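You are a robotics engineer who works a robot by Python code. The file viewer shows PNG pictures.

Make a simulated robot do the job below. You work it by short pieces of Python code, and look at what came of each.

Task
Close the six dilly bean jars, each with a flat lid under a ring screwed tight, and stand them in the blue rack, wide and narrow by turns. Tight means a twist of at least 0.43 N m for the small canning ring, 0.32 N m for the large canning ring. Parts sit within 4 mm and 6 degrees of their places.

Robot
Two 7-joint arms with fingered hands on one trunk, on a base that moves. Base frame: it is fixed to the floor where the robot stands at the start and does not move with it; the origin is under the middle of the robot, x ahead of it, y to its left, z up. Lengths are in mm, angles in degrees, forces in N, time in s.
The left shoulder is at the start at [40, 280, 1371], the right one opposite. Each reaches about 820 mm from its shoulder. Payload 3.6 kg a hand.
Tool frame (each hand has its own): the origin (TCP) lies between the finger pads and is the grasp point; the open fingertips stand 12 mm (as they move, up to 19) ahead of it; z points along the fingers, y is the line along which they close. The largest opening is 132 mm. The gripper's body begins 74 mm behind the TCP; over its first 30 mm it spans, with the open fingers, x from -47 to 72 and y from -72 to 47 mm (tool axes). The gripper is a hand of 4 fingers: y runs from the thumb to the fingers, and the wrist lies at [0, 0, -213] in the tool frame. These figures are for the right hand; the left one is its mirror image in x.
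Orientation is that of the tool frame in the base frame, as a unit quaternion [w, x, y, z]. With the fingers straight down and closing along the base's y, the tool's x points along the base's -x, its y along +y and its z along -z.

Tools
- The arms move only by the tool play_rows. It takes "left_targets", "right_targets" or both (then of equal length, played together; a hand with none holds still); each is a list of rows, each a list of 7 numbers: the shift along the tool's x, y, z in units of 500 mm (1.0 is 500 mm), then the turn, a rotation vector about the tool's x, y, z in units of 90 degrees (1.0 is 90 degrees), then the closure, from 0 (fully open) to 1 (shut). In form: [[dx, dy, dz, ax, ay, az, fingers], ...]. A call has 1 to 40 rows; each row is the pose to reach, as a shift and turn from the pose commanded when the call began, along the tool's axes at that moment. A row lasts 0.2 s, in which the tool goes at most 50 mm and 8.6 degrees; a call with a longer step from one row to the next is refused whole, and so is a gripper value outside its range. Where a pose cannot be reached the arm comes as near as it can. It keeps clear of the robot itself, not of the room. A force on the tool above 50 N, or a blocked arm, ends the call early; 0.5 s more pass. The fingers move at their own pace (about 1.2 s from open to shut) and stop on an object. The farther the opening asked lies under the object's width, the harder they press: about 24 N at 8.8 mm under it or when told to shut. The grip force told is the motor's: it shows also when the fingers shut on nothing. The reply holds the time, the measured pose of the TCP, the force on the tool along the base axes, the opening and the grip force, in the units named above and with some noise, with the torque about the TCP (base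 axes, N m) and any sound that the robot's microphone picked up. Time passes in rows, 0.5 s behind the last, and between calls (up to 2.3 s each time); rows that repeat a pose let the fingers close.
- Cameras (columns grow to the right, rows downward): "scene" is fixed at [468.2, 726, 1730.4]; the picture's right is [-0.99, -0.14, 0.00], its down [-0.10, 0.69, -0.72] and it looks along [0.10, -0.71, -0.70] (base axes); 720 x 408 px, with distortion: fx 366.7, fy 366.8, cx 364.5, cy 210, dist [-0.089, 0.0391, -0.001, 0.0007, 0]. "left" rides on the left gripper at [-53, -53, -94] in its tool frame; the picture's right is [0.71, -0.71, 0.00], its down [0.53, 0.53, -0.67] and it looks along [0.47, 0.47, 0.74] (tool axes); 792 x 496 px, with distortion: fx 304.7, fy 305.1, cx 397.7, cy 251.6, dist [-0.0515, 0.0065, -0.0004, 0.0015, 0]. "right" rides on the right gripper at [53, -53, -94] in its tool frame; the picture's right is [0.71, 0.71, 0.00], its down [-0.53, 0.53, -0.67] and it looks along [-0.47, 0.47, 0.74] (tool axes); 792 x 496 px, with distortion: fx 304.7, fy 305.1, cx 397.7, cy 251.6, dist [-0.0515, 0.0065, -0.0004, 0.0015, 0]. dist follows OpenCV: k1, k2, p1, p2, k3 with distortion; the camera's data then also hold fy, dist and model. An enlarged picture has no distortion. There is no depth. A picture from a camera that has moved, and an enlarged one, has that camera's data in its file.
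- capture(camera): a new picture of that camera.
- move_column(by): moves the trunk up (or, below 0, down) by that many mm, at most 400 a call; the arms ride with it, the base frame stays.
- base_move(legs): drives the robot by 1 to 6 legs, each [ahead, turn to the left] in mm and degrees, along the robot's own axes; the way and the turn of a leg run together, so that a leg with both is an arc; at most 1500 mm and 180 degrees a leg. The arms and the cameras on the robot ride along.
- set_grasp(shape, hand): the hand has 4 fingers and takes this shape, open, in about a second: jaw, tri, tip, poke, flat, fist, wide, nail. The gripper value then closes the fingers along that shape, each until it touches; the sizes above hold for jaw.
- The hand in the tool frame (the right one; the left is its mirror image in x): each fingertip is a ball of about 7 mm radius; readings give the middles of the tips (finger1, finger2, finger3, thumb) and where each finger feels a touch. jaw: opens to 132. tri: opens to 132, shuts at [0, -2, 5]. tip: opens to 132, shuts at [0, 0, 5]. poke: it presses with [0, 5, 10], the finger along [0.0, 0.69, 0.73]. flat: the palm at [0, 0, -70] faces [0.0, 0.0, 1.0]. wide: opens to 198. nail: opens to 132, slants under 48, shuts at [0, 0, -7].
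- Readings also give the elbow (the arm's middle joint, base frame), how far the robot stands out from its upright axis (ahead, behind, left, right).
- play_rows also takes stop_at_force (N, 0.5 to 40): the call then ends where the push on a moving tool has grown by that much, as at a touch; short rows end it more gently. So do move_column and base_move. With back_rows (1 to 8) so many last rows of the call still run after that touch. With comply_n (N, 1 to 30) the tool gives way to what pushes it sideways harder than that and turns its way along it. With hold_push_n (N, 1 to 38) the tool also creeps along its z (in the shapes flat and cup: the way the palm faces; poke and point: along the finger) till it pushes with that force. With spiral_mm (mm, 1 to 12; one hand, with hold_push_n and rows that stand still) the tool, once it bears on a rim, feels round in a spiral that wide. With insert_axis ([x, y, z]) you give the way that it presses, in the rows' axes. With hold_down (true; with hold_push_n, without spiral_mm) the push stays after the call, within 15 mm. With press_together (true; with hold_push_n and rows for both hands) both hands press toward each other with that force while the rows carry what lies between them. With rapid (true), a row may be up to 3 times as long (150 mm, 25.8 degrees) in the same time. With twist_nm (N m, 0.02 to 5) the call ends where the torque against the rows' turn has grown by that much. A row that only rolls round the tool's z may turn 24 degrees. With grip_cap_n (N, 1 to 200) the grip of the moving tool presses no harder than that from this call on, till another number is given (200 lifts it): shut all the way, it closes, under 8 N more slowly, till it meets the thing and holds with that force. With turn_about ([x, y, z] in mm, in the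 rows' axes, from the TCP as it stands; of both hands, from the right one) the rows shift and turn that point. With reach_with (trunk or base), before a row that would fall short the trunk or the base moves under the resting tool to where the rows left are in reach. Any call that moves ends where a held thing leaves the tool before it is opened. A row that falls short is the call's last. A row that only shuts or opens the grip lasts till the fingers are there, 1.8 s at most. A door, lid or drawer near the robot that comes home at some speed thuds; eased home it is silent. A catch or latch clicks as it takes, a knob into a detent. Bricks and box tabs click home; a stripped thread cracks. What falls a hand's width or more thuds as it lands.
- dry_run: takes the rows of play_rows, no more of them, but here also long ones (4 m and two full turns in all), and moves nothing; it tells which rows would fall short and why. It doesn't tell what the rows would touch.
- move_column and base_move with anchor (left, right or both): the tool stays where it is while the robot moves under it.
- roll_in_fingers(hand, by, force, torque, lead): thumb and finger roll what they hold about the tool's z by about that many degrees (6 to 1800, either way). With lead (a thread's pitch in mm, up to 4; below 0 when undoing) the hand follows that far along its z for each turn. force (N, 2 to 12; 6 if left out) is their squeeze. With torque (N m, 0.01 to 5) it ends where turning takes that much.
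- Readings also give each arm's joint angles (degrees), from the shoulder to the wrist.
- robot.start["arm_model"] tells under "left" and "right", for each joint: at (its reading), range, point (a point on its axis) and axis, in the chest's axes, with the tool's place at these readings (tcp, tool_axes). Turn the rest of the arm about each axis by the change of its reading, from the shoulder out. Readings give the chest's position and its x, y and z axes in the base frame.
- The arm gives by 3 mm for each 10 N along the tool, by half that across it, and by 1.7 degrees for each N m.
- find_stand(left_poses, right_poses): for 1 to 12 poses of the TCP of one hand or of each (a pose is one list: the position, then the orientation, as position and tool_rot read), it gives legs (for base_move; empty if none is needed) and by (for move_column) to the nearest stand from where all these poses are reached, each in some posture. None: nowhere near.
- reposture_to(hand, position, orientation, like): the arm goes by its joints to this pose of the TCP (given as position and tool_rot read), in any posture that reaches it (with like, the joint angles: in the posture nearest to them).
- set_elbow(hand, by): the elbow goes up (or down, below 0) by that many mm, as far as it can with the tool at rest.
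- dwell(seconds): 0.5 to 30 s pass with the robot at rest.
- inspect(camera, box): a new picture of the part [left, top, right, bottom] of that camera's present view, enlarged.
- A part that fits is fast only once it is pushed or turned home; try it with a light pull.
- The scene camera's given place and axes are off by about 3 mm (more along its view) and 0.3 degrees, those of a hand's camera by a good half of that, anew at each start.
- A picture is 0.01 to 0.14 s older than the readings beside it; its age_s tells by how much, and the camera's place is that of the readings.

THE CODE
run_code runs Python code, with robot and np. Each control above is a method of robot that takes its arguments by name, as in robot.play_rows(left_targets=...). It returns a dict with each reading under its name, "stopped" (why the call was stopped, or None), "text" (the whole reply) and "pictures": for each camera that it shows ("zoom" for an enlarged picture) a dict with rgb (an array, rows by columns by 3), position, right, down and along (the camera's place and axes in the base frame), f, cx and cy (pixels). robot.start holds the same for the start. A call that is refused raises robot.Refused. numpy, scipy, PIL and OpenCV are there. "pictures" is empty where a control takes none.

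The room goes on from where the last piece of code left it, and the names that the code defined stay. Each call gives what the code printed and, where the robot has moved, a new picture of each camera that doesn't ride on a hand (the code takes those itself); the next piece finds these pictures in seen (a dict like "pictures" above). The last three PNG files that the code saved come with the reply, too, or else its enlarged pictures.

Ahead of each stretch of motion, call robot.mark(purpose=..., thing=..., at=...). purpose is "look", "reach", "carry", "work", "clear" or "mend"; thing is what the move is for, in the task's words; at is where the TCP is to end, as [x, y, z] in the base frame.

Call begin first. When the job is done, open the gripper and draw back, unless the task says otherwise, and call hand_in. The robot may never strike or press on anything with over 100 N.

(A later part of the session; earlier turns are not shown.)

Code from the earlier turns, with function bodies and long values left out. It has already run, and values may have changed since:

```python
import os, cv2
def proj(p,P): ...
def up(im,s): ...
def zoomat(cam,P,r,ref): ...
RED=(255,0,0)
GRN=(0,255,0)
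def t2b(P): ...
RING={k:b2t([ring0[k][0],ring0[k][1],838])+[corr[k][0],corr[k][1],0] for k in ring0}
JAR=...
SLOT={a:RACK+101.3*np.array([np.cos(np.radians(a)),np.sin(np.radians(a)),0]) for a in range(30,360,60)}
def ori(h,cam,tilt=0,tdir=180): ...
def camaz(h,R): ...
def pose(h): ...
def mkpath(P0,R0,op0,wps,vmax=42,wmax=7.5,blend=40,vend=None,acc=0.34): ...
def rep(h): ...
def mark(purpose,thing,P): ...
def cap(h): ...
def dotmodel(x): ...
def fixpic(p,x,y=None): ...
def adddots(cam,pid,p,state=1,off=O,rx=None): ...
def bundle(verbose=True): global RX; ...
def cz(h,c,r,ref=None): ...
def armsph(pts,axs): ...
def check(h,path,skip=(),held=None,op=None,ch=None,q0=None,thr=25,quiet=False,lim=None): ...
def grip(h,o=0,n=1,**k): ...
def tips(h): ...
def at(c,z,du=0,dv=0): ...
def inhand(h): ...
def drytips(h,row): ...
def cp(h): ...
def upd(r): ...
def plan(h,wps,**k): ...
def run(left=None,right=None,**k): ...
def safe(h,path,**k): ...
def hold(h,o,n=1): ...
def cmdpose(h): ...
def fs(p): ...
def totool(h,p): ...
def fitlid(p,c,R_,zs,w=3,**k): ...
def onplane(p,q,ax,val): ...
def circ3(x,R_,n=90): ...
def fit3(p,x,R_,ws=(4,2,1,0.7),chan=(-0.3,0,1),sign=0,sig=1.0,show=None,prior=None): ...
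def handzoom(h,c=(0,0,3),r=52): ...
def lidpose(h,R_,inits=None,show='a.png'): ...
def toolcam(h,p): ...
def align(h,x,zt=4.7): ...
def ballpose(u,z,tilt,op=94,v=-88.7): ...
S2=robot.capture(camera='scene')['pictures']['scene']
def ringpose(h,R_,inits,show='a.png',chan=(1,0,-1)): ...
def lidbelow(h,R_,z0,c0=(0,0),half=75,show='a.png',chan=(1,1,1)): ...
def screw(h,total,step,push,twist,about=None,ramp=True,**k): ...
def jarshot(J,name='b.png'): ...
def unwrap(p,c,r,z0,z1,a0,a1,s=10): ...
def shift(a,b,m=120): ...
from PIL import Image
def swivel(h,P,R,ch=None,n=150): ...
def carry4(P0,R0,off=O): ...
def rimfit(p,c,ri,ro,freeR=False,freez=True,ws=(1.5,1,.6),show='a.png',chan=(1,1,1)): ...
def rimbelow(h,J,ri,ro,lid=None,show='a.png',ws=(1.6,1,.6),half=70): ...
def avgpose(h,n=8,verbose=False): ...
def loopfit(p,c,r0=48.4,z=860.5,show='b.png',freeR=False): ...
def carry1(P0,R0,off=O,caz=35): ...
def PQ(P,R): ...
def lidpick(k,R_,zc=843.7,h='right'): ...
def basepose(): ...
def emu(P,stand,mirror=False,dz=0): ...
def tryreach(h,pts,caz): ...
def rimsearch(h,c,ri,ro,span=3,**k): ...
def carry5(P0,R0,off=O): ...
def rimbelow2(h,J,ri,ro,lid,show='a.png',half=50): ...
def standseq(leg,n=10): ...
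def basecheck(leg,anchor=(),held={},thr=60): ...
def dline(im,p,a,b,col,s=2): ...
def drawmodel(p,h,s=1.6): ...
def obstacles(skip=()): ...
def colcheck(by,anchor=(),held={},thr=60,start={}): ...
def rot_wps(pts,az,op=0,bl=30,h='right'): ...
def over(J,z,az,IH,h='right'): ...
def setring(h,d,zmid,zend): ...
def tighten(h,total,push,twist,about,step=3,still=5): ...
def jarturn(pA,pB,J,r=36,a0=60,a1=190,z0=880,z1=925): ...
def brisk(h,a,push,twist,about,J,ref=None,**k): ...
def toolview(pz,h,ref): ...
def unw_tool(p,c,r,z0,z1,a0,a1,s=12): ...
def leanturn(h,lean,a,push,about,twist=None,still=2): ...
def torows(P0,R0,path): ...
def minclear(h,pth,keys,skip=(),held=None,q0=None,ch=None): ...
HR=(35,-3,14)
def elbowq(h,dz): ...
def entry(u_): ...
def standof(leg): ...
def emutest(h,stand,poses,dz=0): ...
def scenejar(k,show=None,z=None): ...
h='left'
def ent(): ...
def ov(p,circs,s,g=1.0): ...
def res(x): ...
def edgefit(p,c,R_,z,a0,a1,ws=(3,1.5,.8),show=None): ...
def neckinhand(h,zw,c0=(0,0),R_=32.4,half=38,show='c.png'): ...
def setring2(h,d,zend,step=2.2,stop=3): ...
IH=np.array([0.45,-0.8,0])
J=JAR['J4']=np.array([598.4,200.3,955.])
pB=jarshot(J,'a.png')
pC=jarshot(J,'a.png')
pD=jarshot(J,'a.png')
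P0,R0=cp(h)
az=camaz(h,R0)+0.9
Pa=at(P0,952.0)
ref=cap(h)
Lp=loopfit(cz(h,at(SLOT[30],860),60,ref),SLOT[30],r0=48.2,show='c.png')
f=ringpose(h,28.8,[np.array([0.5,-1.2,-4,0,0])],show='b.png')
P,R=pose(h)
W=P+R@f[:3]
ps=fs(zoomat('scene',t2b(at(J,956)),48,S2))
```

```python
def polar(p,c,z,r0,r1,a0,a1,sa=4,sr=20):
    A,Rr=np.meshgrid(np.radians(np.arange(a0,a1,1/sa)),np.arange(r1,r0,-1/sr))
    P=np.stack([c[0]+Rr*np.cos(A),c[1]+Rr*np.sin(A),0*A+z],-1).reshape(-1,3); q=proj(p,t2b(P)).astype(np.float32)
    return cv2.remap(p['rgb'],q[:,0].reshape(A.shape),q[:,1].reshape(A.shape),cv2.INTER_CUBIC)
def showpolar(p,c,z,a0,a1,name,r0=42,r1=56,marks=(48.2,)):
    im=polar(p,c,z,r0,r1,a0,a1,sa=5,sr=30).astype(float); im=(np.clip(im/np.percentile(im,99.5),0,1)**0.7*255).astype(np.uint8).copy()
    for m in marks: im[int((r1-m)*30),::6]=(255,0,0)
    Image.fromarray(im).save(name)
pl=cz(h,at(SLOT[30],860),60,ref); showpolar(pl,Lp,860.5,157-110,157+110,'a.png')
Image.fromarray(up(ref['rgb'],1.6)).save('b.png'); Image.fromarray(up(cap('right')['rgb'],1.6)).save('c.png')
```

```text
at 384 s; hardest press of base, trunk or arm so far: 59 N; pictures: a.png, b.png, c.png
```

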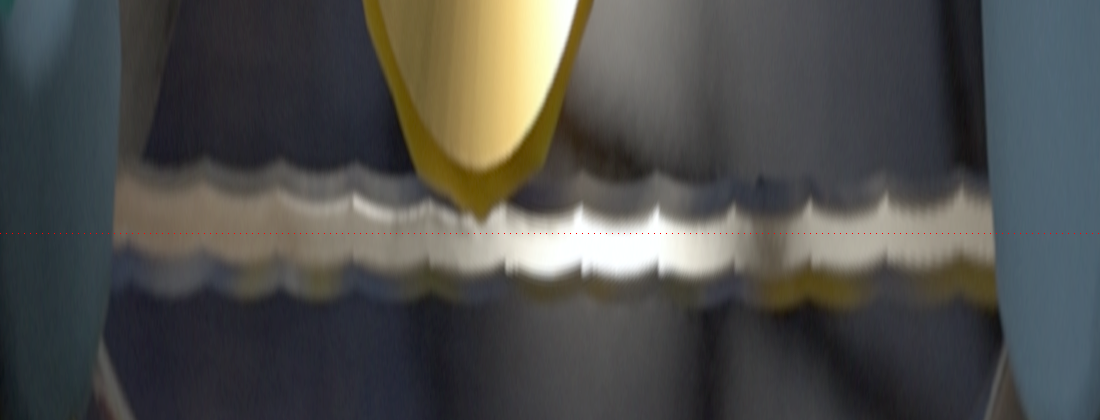

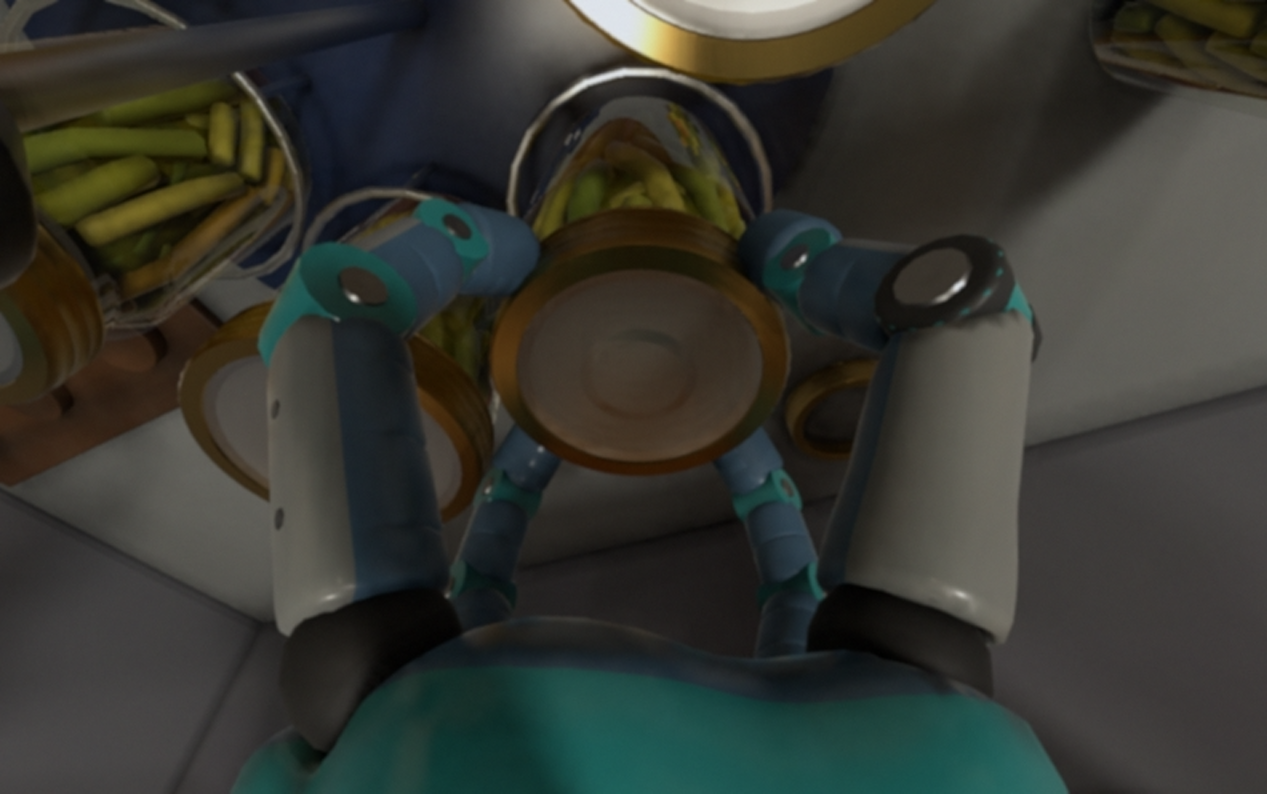

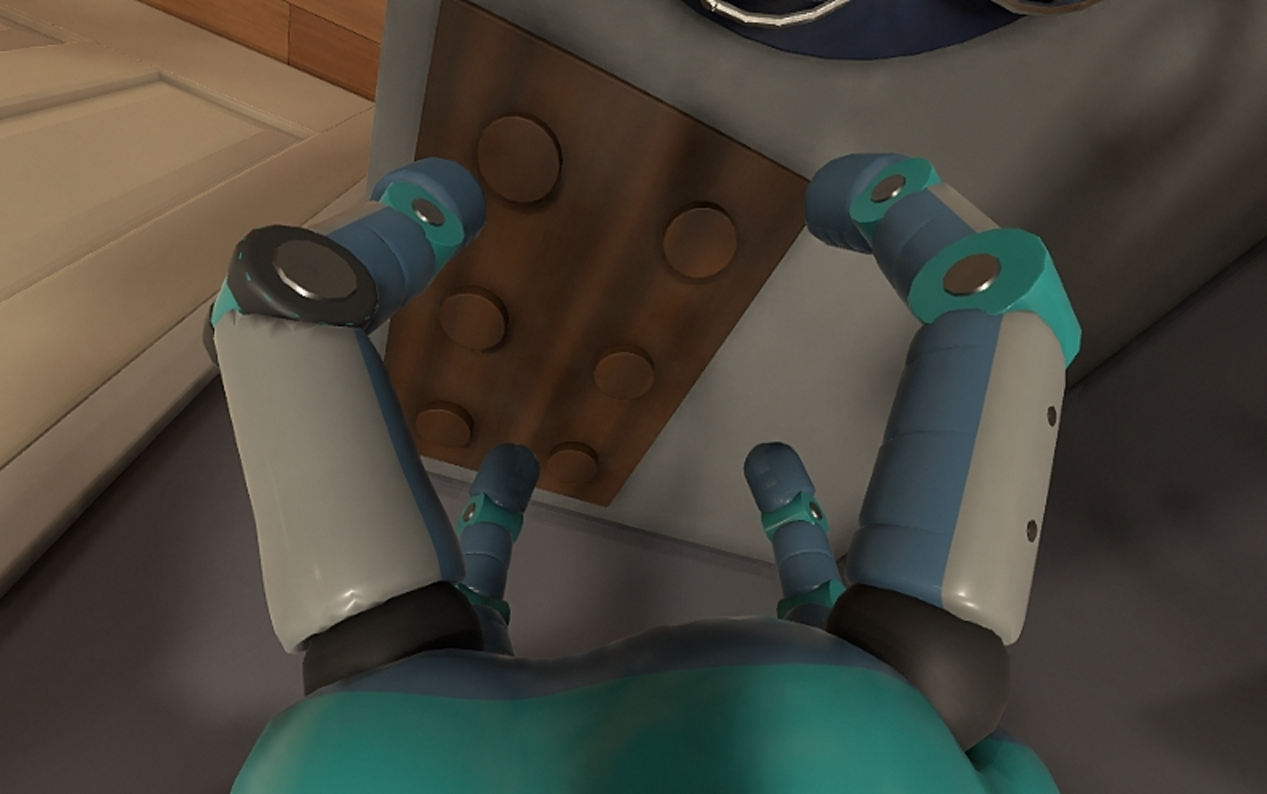

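```python
P0,R0=cp(h); d=np.array([-2.4,-0.3,0]); mark('carry','dilly bean jar',P0+d)
r=run(left=[(P0+[0,0,3.5],R0,0),(P0+d+[0,0,3.5],R0,0),(P0+d+[0,0,1],R0,0),(P0+d+[0,0,-1.3],R0,0)])
ref=cap(h); Lp=loopfit(cz(h,at(SLOT[30],860),60,ref),SLOT[30],r0=48.2,show='c.png')
P,R=pose(h); W=P+R@np.array([0.45,-1.1,0]); print('ring world',W,'off',W[:2]-Lp[:2])
xs=scenejar('J4')
```

```text
left t=384.8 P [595.2 199.2 951.1] cam 156.9 z-lean [0.2 0.1] F [-1.4  1.7  1.8] M [-0.02 -0.01  0.  ] w 65.9 g 23.9 q [  90.   27.  -74.   92.  -89.   89. -151.] E [ 602.  488. 1174.] | stop: None
   cmd [595.9 198.4 951. ] cam 156.9
  extra: {'left_touch': [[-35.4, -0.5, 4.0], [0.5, 33.8, 4.2], [35.4, -0.1, 4.2], [-0.1, -35.7, 4.1]]}
  loop [596.1 198.8  48.2] 46
ring world [595.2 200.4 951.1] off [-0.9  1.5]
J4  rim [595.5 201.7 956.   28.8  34.5] 112
at 385 s; hardest press of base, trunk or arm so far: 59 N; pictures: scene, c.png
```

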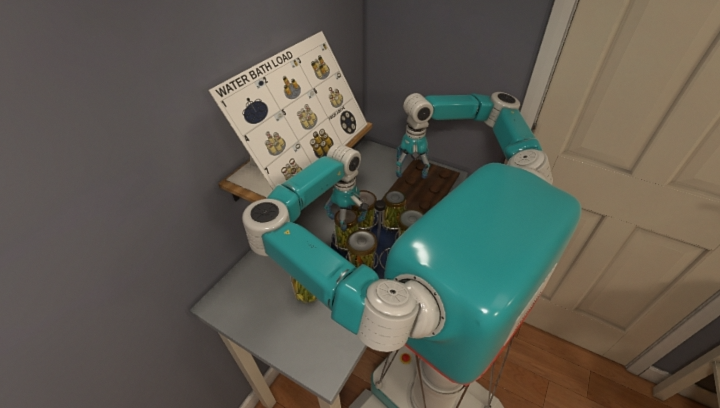

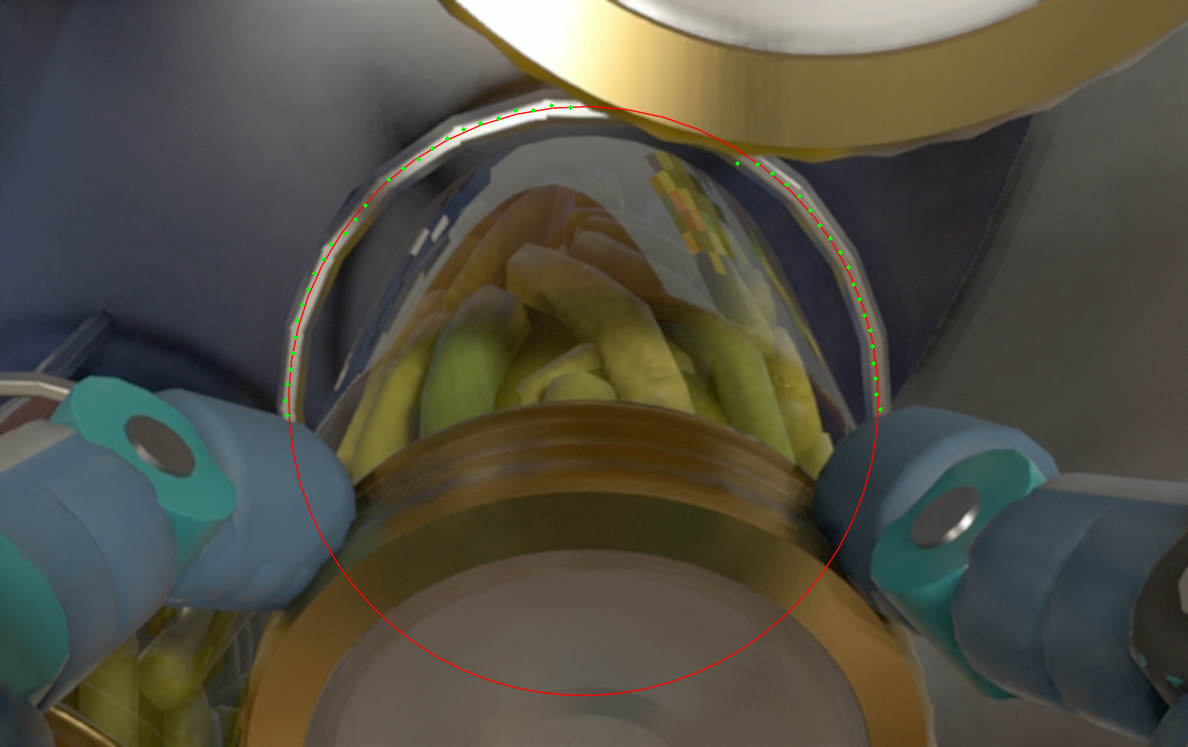

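```python
JAR['J4']=np.array([595.5,200.6,956.]); P0,R0=cp(h); az=camaz(h,R0)
rel=[(P0+[0,0,0.8],R0,0),(P0+[0,0,1],R0,82)]
wps=[(at(P0,986),ori(h,az+4),84,10),(np.array([575,290,992.]),ori(h,215),92,40),(np.array([572,420,992.]),ori(h,275),100,40),(np.array([610,520,980.]),ori(h,335),110,40),(np.array([700,540,915.]),ori(h,395),118,40),(np.array([768,482,846.]),ori(h,448),118,0)]
pth=rel+mkpath(P0+[0,0,1],R0,82,wps,wmax=8.45,acc=0.45); print(len(pth))
safe(h,pth[:40],skip=('J4',),thr=40,lim={'J2':3,'J6':3}); q=check(h,pth[2:],skip=('J4',),thr=40,lim={'J2':3,'J6':3})
swivel(h,at(RING['r2'],835.5),ori(h,90))
```

```text
39
 plan left 39 rows; q [ 73.  59. -81.  82. -90.  73.  94.] elbow [ 574.  680. 1141.] {'shelf': (-6, 'cam', 20), 'card': (18, 'cam', 20), 'backwall': (36, 'finger', 38), 'table': (13, 'finger', 38), 'knob': (20, 'finger', 2), 'J2': (16, 'finger', 1), 'J3': (15, 'finger', 23), 'J6': (3, 'finger', 1), 'brL': (20, 'cam', 20)} BAD [('shelf', 'cam', -6, 20), ('shelf', 'cam', 5, 21)]
Traceback (most recent call last):
  File "code235", line 5, in <module>
    safe(h,pth[:40],skip=('J4',),thr=40,lim={'J2':3,'J6':3}); q=check(h,pth[2:],skip=('J4',),thr=40,lim={'J2':3,'J6':3})
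    ~~~~^^^^^^^^^^^^^^^^^^^^^^^^^^^^^^^^^^^^^^^^^^^^^^^^^^^^
  File "code33", line 28, in safe
    if check.bad: raise RuntimeError('clearance')
                  ^^^^^^^^^^^^^^^^^^^^^^^^^^^^^^^
RuntimeError: clearance
at 385 s; hardest press of base, trunk or arm so far: 59 N; pictures: none, as the robot has not moved
```

```python
wps=[(at(P0,986),ori(h,az+4),82,10),(np.array([570,300,992.]),ori(h,215),92,40),(np.array([560,440,992.]),ori(h,272),100,40),(np.array([600,535,980.]),ori(h,330),110,40),(np.array([700,540,915.]),ori(h,393),118,40),(np.array([768,482,846.]),ori(h,448),118,0)]
pth=[(P0+[0,0,1],R0,80)]+mkpath(P0+[0,0,1],R0,80,wps,wmax=8.45,acc=0.45); print(len(pth))
safe(h,pth,skip=('J4',),thr=40,lim={'J2':3,'J6':3,'shelf':12})
mark('clear','small canning ring',at(P0,986)); r=run(left=[(P0+[0,0,0.5],R0,80),pth[0]])
mark('reach','small canning ring',[769.5,265,836]); r=run(left=pth[1:])
swivel(h,at(RING['r2'],835.5),ori(h,90))
for k in ('J1','J2','J4','J6'): scenejar(k)
```

```text
38
 plan left 38 rows; q [ 72.  59. -81.  82. -90.  74.  94.] elbow [ 573.  680. 1140.] {'shelf': (14, 'cam', 19), 'card': (24, 'neck', 0), 'backwall': (36, 'finger', 37), 'table': (13, 'finger', 37), 'knob': (20, 'finger', 1), 'J2': (17, 'finger', 0), 'J3': (17, 'finger', 21), 'J6': (4, 'finger', 0)} ok []
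left t=386.3 P [597.1 199.2 951.4] cam 156.9 z-lean [0.2 0.2] F [-0.3  0.1 -0.5] M [ 0.02  0.01 -0.01] w 80.6 g 0.0 q [  90.   27.  -74.   92.  -89.   89. -151.] E [ 598.  489. 1173.] | stop: None
   cmd [595.8 198.6 952. ] cam 156.9
left t=394.1 P [768.9 482.2 845.1] cam 88.1 z-lean [-0.4 -0. ] F [-1.1 -0.1  0.6] M [-0.01 -0.03  0.01] w 116.4 g 0.0 q [ 73.  59. -80.  82. -90.  74.  95.] E [ 574.  680. 1140.] | stop: None
   cmd [768.3 482.2 846. ] cam 88.0
   [ 555.  456. 1014.] [  62.    8.  -24.   51. -147.  102.   90.] {'shelf': (18, 'wrist'), 'card': (20, 'forearm'), 'J3': (5, 'elbow'), 'brL': (33, 'forearm')}
   [ 576.  480. 1044.] [ 67.  16. -45.  52.  55. -94. -82.] {'shelf': (18, 'wrist'), 'card': (12, 'forearm'), 'J3': (36, 'elbow'), 'brL': (18, 'forearm')}
   [ 589.  489. 1077.] [  74.   21.  -64.   52. -107.   86.  102.] {'shelf': (4, 'forearm'), 'card': (-2, 'forearm'), 'brL': (0, 'forearm')}
   [ 596.  488. 1112.] [ 81.  24. -81.  52.  90. -77. -77.] {'shelf': (-21, 'forearm'), 'card': (-20, 'forearm'), 'brL': (-21, 'forearm')}
   [ 597.  473. 1151.] [  90.   23. -103.   52.  110.  -67.  -79.] {'shelf': (-36, 'forearm'), 'card': (-36, 'forearm'), 'brL': (-34, 'forearm')}
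   [ 591.  451. 1180.] [  98.   20. -121.   52.  -51.   59.   96.] {'shelf': (-36, 'forearm'), 'card': (-36, 'forearm'), 'brL': (-22, 'forearm')}
J1  rim [506.6  51.2 956.   28.8  34.5] 104
J2  rim [510.4 256.  948.5  37.3  43. ] 80
J4  rim [595.9 201.4 956.   28.8  34.5] 133
J6  rim [594.2 103.  948.5  37.3  43. ] 77
at 394 s; hardest press of base, trunk or arm so far: 59 N; pictures: scene, 2288_zoom.png, 2289_zoom.png, 2290_zoom.png
```

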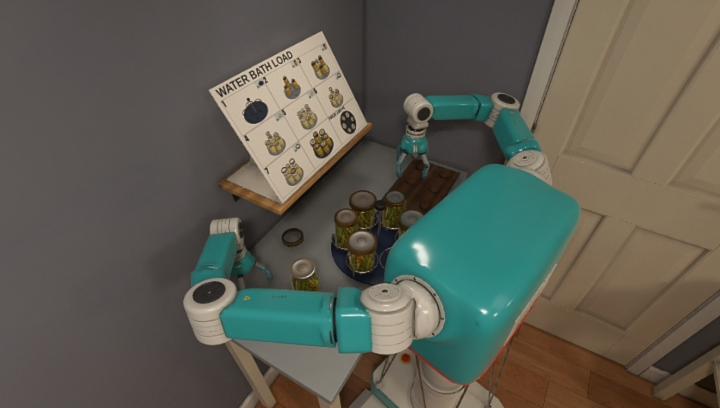

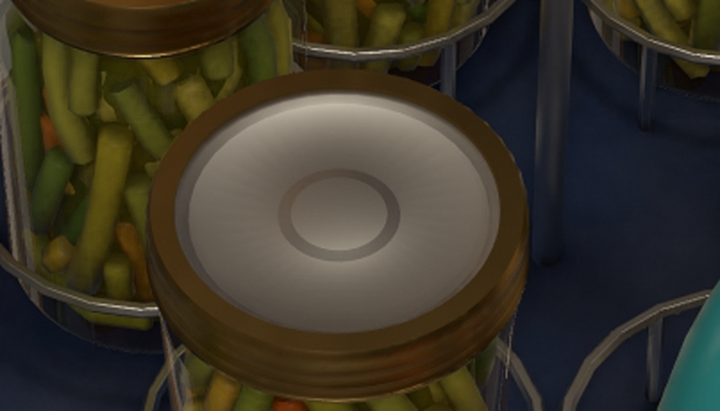

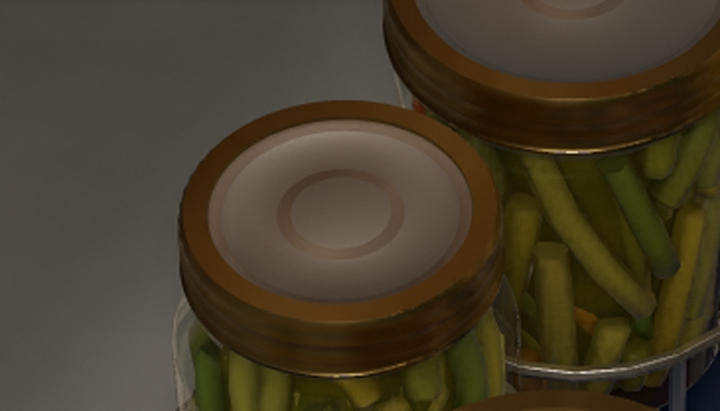

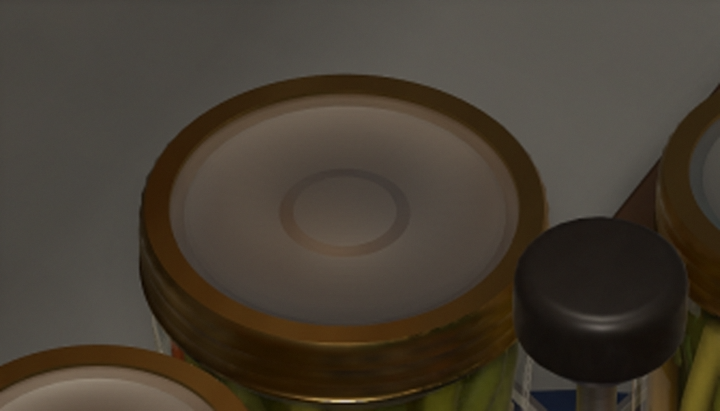

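```python
R2=RING['r2']
def ent2(T): return plan(h,[(np.array([T[0],452,839.]),ori(h,90),118,12),(np.array([T[0],368,839.]),ori(h,90),118,0)],vmax=36)
pa=ent2(R2); pb=mkpath(*pa[-1],[(at(R2,836.5,0,10),ori(h,90),116,4),(at(R2,836),ori(h,90),96,0)],vmax=26)
for dz in (-75,-88,-100): check(h,pa+pb,q0=elbowq(h,dz),skip=('r2',),thr=35,lim={'table':1})
J3=JAR['J3']; ps3=fs(zoomat('scene',t2b(at(J3,938)),52,S2))
cl,n=edgefit(ps3,J3,33.5,948.3,225,405); print('lid far arc',cl,n)
Image.fromarray(ov(ps3,[(cl,33.5,GRN),(at(cl,937.4),32.1,RED),(at(cl,931.9),33.4,RED)],2)).save('a.png')
pz=fs(zoomat('scene',t2b(at(R2,838)),48,S2)); x=rimfit(pz,at(R2,837.8),28.8,34.5,freez=False,ws=(3,1.5,1,.6),chan=(1,0,-1),show='b.png')
```

```text
plan left 13 rows; q [  71.   20.  -56.   52. -114.   89.  100.] elbow [ 584.  487. 1064.] {'shelf': (13, 'forearm', 5), 'card': (4, 'forearm', 12), 'table': (3, 'finger', 11), 'brL': (7, 'forearm', 6)} BAD [('brL', 'forearm', 7, 6), ('brL', 'forearm', 7, 7), ('brL', 'forearm', 8, 8)]
 plan left 13 rows; q [  70.   18.  -52.   52. -117.   91.  100.] elbow [ 581.  485. 1057.] {'shelf': (14, 'wrist', 3), 'card': (7, 'forearm', 12), 'table': (3, 'finger', 11), 'brL': (8, 'wrist', 3)} BAD [('card', 'forearm', 8, 11), ('card', 'forearm', 7, 12)]
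 plan left 13 rows; q [  69.   17.  -49.   52. -121.   93.   99.] elbow [ 579.  482. 1050.] {'shelf': (14, 'wrist', 3), 'card': (10, 'forearm', 12), 'table': (3, 'finger', 11), 'brL': (8, 'wrist', 3)} ok []
lid far arc [597.8 417.1 948.3] 56
  rim [768.3 267.2 837.8  28.8  34.5] 97
at 394 s; hardest press of base, trunk or arm so far: 59 N; pictures: a.png, b.png
```

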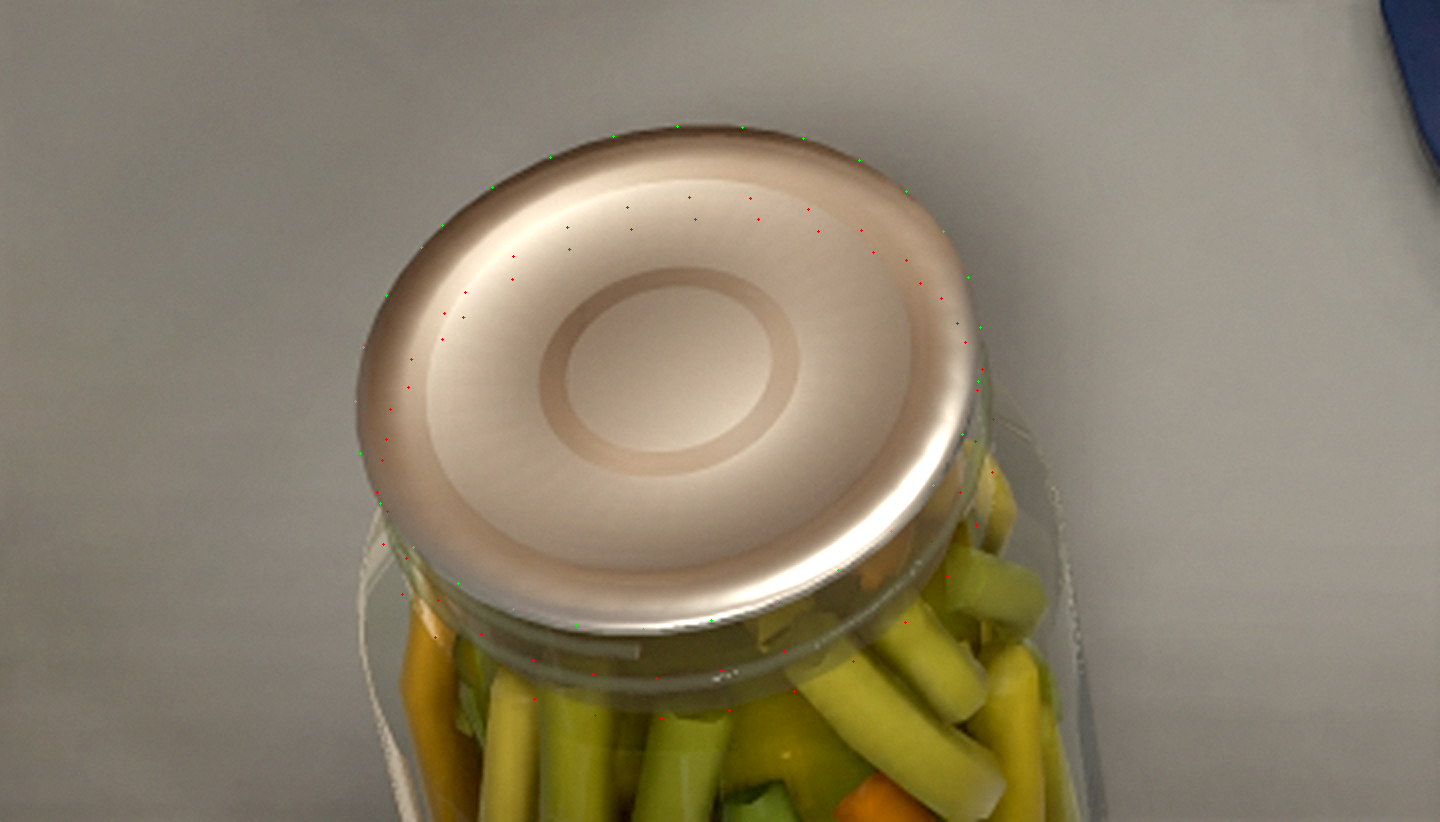

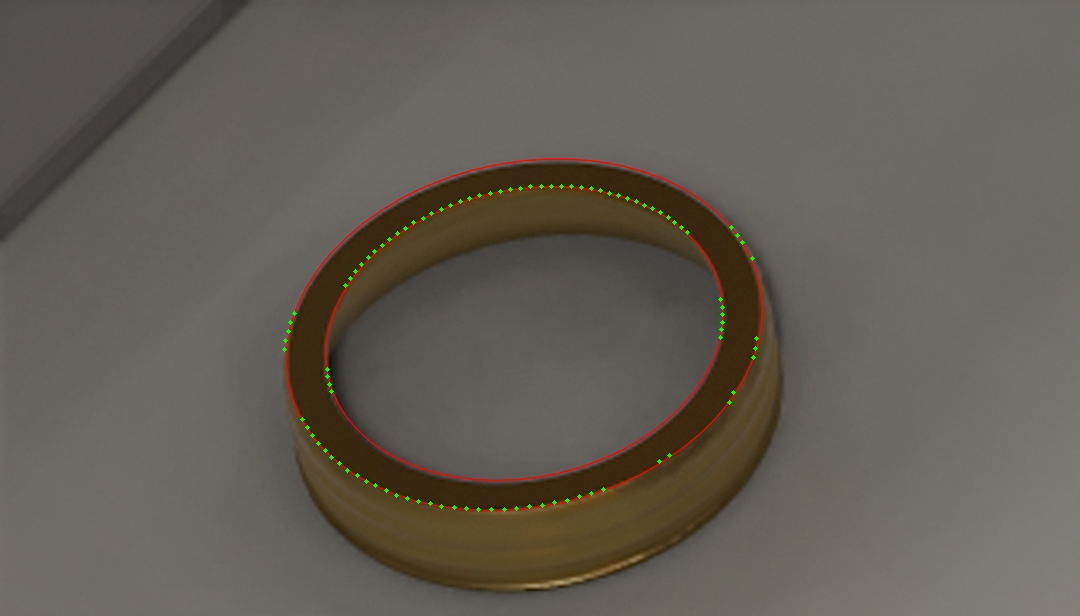

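```python
mark('reach','small canning ring',[769,266,836])
r=upd(robot.set_elbow(hand='left',by=-115)); rep(h)
pa=ent2(R2); pb=mkpath(*pa[-1],[(at(R2,836.5,0,10),ori(h,90),116,4),(at(R2,836),ori(h,90),96,0)],vmax=26)
safe(h,pa+pb,skip=('r2',),thr=35,lim={'table':1,'brL':7})
r=run(left=pa)
pz=cz(h,RING['r2'],55); x=rimfit(pz,[769,266,837.8],28.8,34.5,ws=(4,2.5,1.5,1,.6),chan=(1,0,-1))
```

```text
left t=395.7 P [769.4 482.2 844.6] cam 88.0 z-lean [-0.4 -0. ] F [ 0.4 -0.   0.5] M [-0.04  0.02  0.01] w 116.4 g 0.0 q [  49.   45.  -35.   81. -118.  100.   88.] E [ 547.  667. 1026.] | stop: None
 plan left 13 rows; q [  67.   16.  -44.   52. -126.   95.   97.] elbow [ 575.  479. 1043.] {'shelf': (14, 'wrist', 3), 'card': (12, 'forearm', 12), 'table': (3, 'finger', 11), 'brL': (8, 'wrist', 3)} ok []
left t=397.3 P [769.4 368.1 837.7] cam 90.0 z-lean [0.1 0.3] F [ 0.2 -0.3 -1.1] M [ 0.   -0.03 -0.02] w 116.4 g 0.2 q [  58.   31.  -41.   71. -123.   99.   97.] E [ 571.  579. 1021.] | stop: None
   cmd [769.5 367.9 839. ] cam 90.0
  rim [768.9 267.1 837.6  28.8  34.5] 124
at 397 s; hardest press of base, trunk or arm so far: 59 N; pictures: scene, a.png
```

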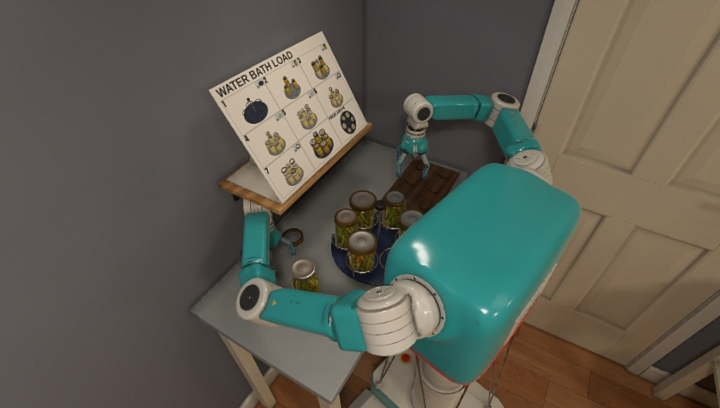

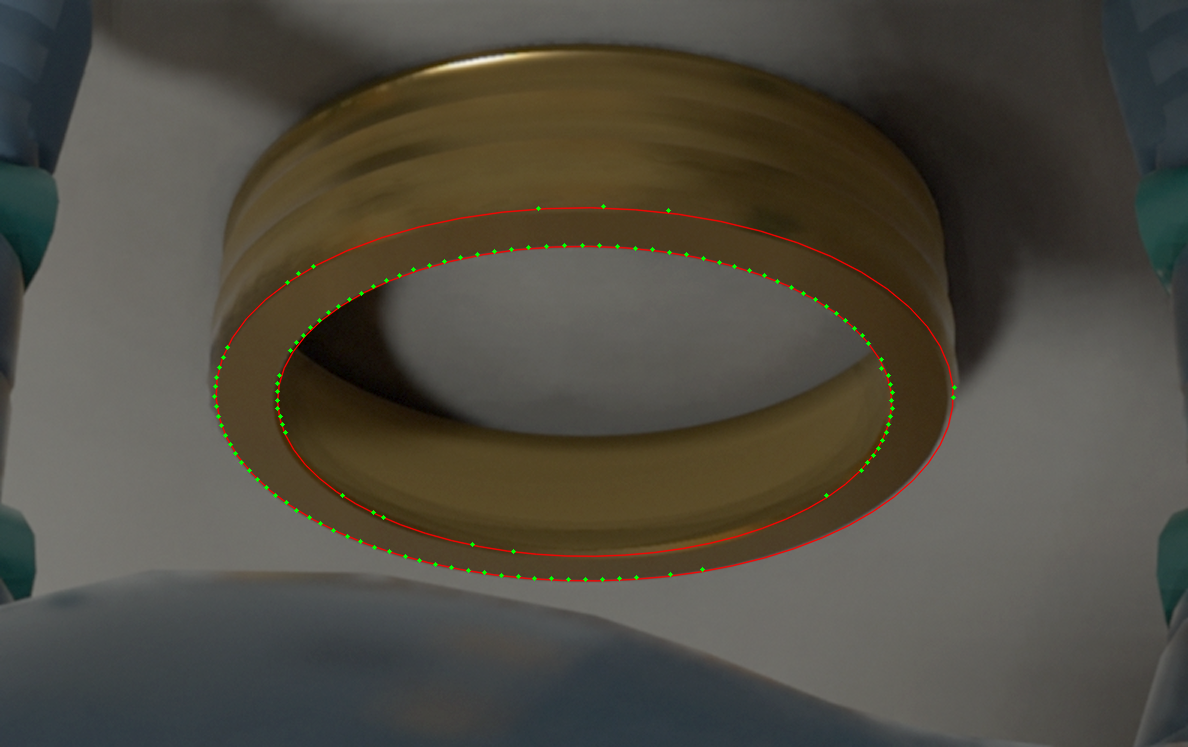

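```python
RING['r2']=np.array([768.8,266.9,837.7]); T=np.array([768.2,267.0,836.2])
pb=plan(h,[(at(T,838.5,0,70),ori(h,90),118,10),(at(T,837,0,10),ori(h,90),116,4),(T,ori(h,90),96,0)],vmax=26)
safe(h,pb,skip=('r2',),thr=35,lim={'table':1,'brL':7,'J3':15})
r=run(left=pb)
pz=cz(h,RING['r2'],55); x=rimfit(pz,RING['r2'],28.8,34.5,ws=(2.5,1.5,1,.6),chan=(1,0,-1))
```

```text
plan left 7 rows; q [  67.   16.  -45.   53. -125.   95.   98.] elbow [ 575.  483. 1042.] {'shelf': (14, 'wrist', 0), 'card': (12, 'forearm', 6), 'table': (3, 'finger', 6), 'brL': (8, 'wrist', 0)} ok []
left t=399.2 P [769.  266.9 834.3] cam 90.0 z-lean [0.1 0.3] F [-0.1 -1.3  0.6] M [-0.02 -0.04  0.02] w 102.6 g 7.7 q [  67.   17.  -45.   53. -125.   95.   98.] E [ 577.  483. 1044.] | stop: None
   cmd [768.2 266.9 836. ] cam 90.0
  rim [767.4 266.7 837.2  28.8  34.5] 128
at 399 s; hardest press of base, trunk or arm so far: 59 N; pictures: scene, a.png
```

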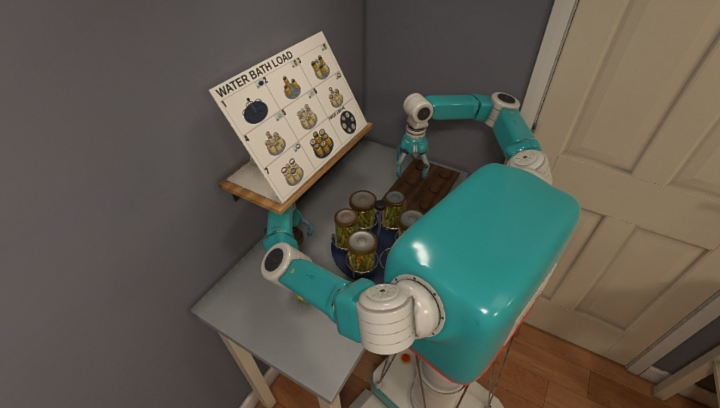

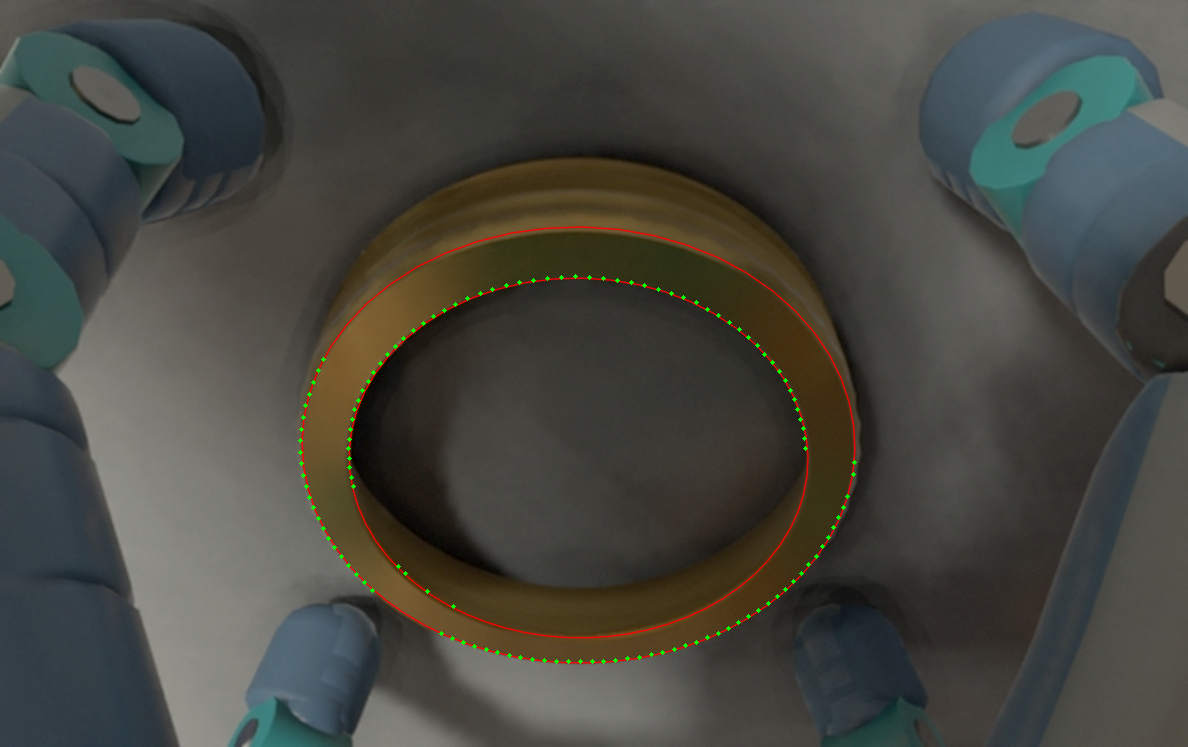

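```python
P0,R0=cp(h); T=P0+[-1.5,0,0.7]
r=run(left=[(T,R0,80),(T,R0,0),(T,R0,0)],grip_cap_n=200); tips(h)
f=ringpose(h,28.8,[np.array([0,0,-3.,0,0]),np.array([1,1,-2.,0,0]),np.array([-1,-1,-2.,0,0])],show='b.png')
IH=np.r_[(f[:2]+inhand(h)[:2])/2,0]; RING.pop('r2',None); J=JAR['J3']=np.array([598.2,415.6,949.]); P0,R0=cp(h)
wps=[(P0+[0,8,3.5],R0,0,3),(np.array([768,462,840.]),ori(h,90),0,22),(np.array([705,492,935.]),ori(h,92),0,35),(np.array([618,478,990.]),ori(h,96),0,30),(at(J,984)-ori(h,100)@IH,ori(h,100),0,12),over(J,967,100,IH,h)]
pth=plan(h,wps)
check(h,pth,op=66,held=HR,thr=35,lim={'table':1,'J3':0,'brL':6}); print(minclear(h,pth[:-2],['J3'],held=HR))
print(robot.dry_run(left_targets=torows(*cp(h),pth+[over(J,935,a,IH,h)[:3] for a in range(100,-207,-20)]))['text'].split('\n')[0])
```

```text
left t=400.9 P [767.7 267.4 837.7] cam 90.0 z-lean [0.2 0.2] F [-0.3 -0.4 -1. ] M [ 0.01 -0.01 -0.04] w 65.5 g 23.7 q [  67.   17.  -45.   54. -125.   95.   99.] E [ 578.  485. 1044.] | stop: None
   cmd [766.6 266.9 837. ] cam 90.0
  extra: {'left_mean force': [0.3, -0.12, 0.51], 'left_touch': [[-35.2, 0.5, 4.8], [0.2, 32.4, 5.0], [34.8, 0.6, 4.9], [-0.3, -37.7, 5.0]], 'right_mean force': [0.04, -0.35, 0.33]}
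  tips [[-38.5, -0.2, 4.6], [-0.1, 35.4, 5.3], [38.7, -0.2, 5.0], [-0.6, -41.3, 5.3]] centre [ 0.1 -2.9] R-7 31.5 world [769.9 269.4 837.7]
  in hand [ 0.  -2.9 -1.7 -0.4 -0.2] 117 0.06
 plan left 14 rows; q [ 56.  52. -38. 124. -96. 112. 144.] elbow [ 562.  680. 1074.] {'shelf': (13, 'wrist', 3), 'card': (9, 'forearm', 0), 'table': (6, 'held', 4), 'J3': (1, 'held', 13), 'brL': (7, 'wrist', 3)} ok []
{'J3': 16}
every row is in reach
at 401 s; hardest press of base, trunk or arm so far: 59 N; pictures: scene, b.png
```

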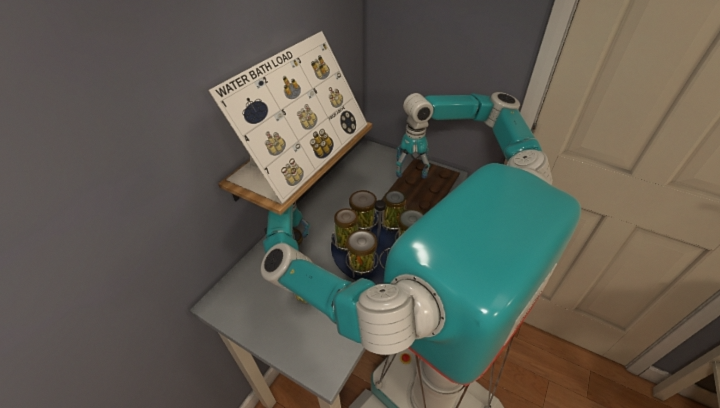

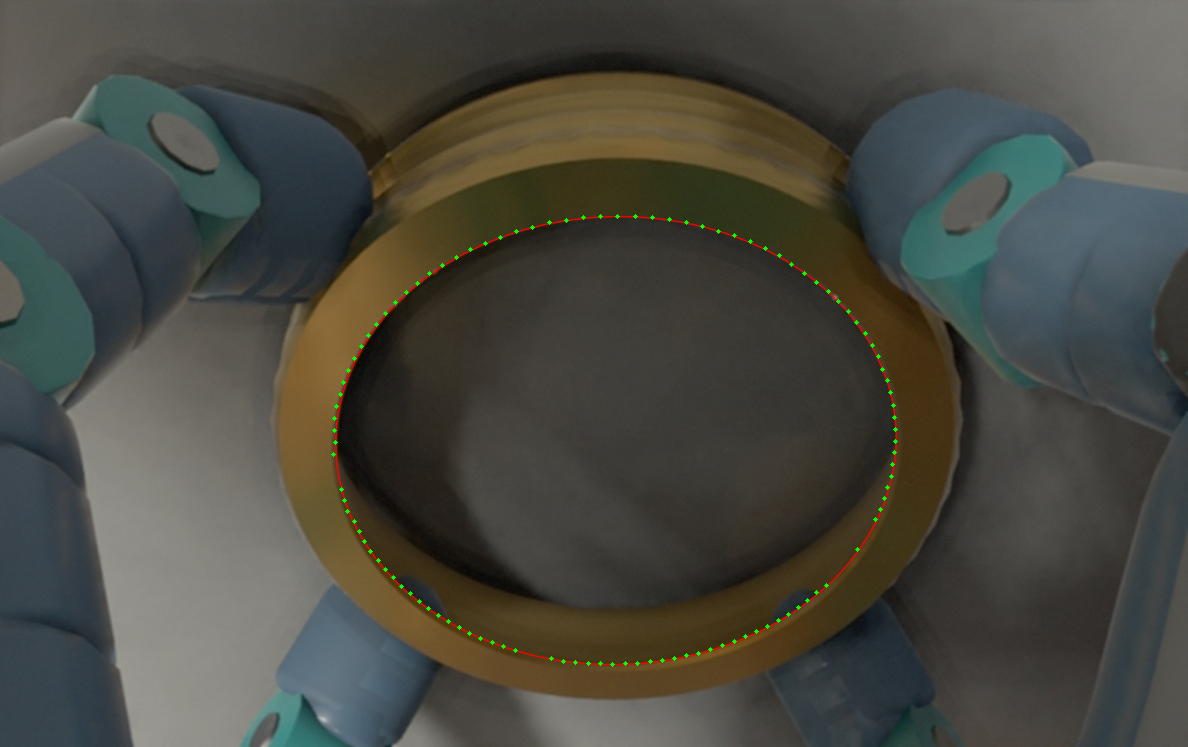

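```python
wps[0]=(P0+[0,8,2.8],R0,0,3); wps[-1]=over(J,968,100,IH,h)
pth=plan(h,wps); safe(h,pth,op=66,held=HR,thr=20,lim={'table':1,'J3':0,'brL':6})
mark('carry','small canning ring',at(J,952)); r=run(left=pth); tips(h)
f=ringpose(h,28.8,[np.array([0,-2.9,-1.7,0,0])],show='a.png'); RI=np.array([0.05,-2.9,0])
P,R=pose(h); c,fr=lidbelow(h,33.5,P[2]-948.5,(R.T@(J-P))[:2],show='b.png'); print('lid-ring',(R@(c-RI))[:2],(R@(fr-RI))[:2],'lid world',P+R@fr)
cn=neckinhand(h,937.2,c0=fr[:2]); print('neck-ring',(R@(cn-RI))[:2])
```

```text
plan left 14 rows; q [ 57.  52. -38. 124. -95. 112. 144.] elbow [ 562.  680. 1075.] {'shelf': (13, 'wrist', 0), 'card': (10, 'forearm', 0), 'table': (5, 'held', 0), 'J3': (2, 'held', 13), 'brL': (7, 'wrist', 2)} ok []
left t=404.2 P [598.5 413.1 968.5] cam 99.8 z-lean [-0.2  0.1] F [0.4 1.1 0.7] M [ 0.02  0.03 -0.01] w 65.4 g 24.7 q [ 67.  61. -53. 124. -90.  99. 144.] E [ 562.  698. 1137.] | stop: None
   cmd [596.5 413.3 968. ] cam 100.0
  extra: {'left_touch': [[-35.1, 0.4, 4.9], [0.7, 33.5, 4.6], [36.3, 0.0, 5.1], [0.3, -38.2, 4.9]]}
  tips [[-38.5, -0.2, 4.6], [-0.1, 35.4, 5.3], [38.7, -0.2, 5.0], [-0.6, -41.3, 5.3]] centre [ 0.1 -2.9] R-7 31.5 world [600.3 415.4 968.5]
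  in hand [-0.1 -3.3 -3.  -1.   0.3] 88 0.10
  lid in hand [-0.6 -2.6 20. ] free [ 0.4 -1.6 21.4] 76
lid-ring [-0.8  0.2] [-0.6 -1.2] lid world [599.6 414.2 947.1]
  neck in hand [-0.6 -2.3 31.3] world [599.2 415.4 937.2]
neck-ring [-1.  0.]
at 404 s; hardest press of base, trunk or arm so far: 59 N; pictures: scene, a.png, b.png, c.png
```

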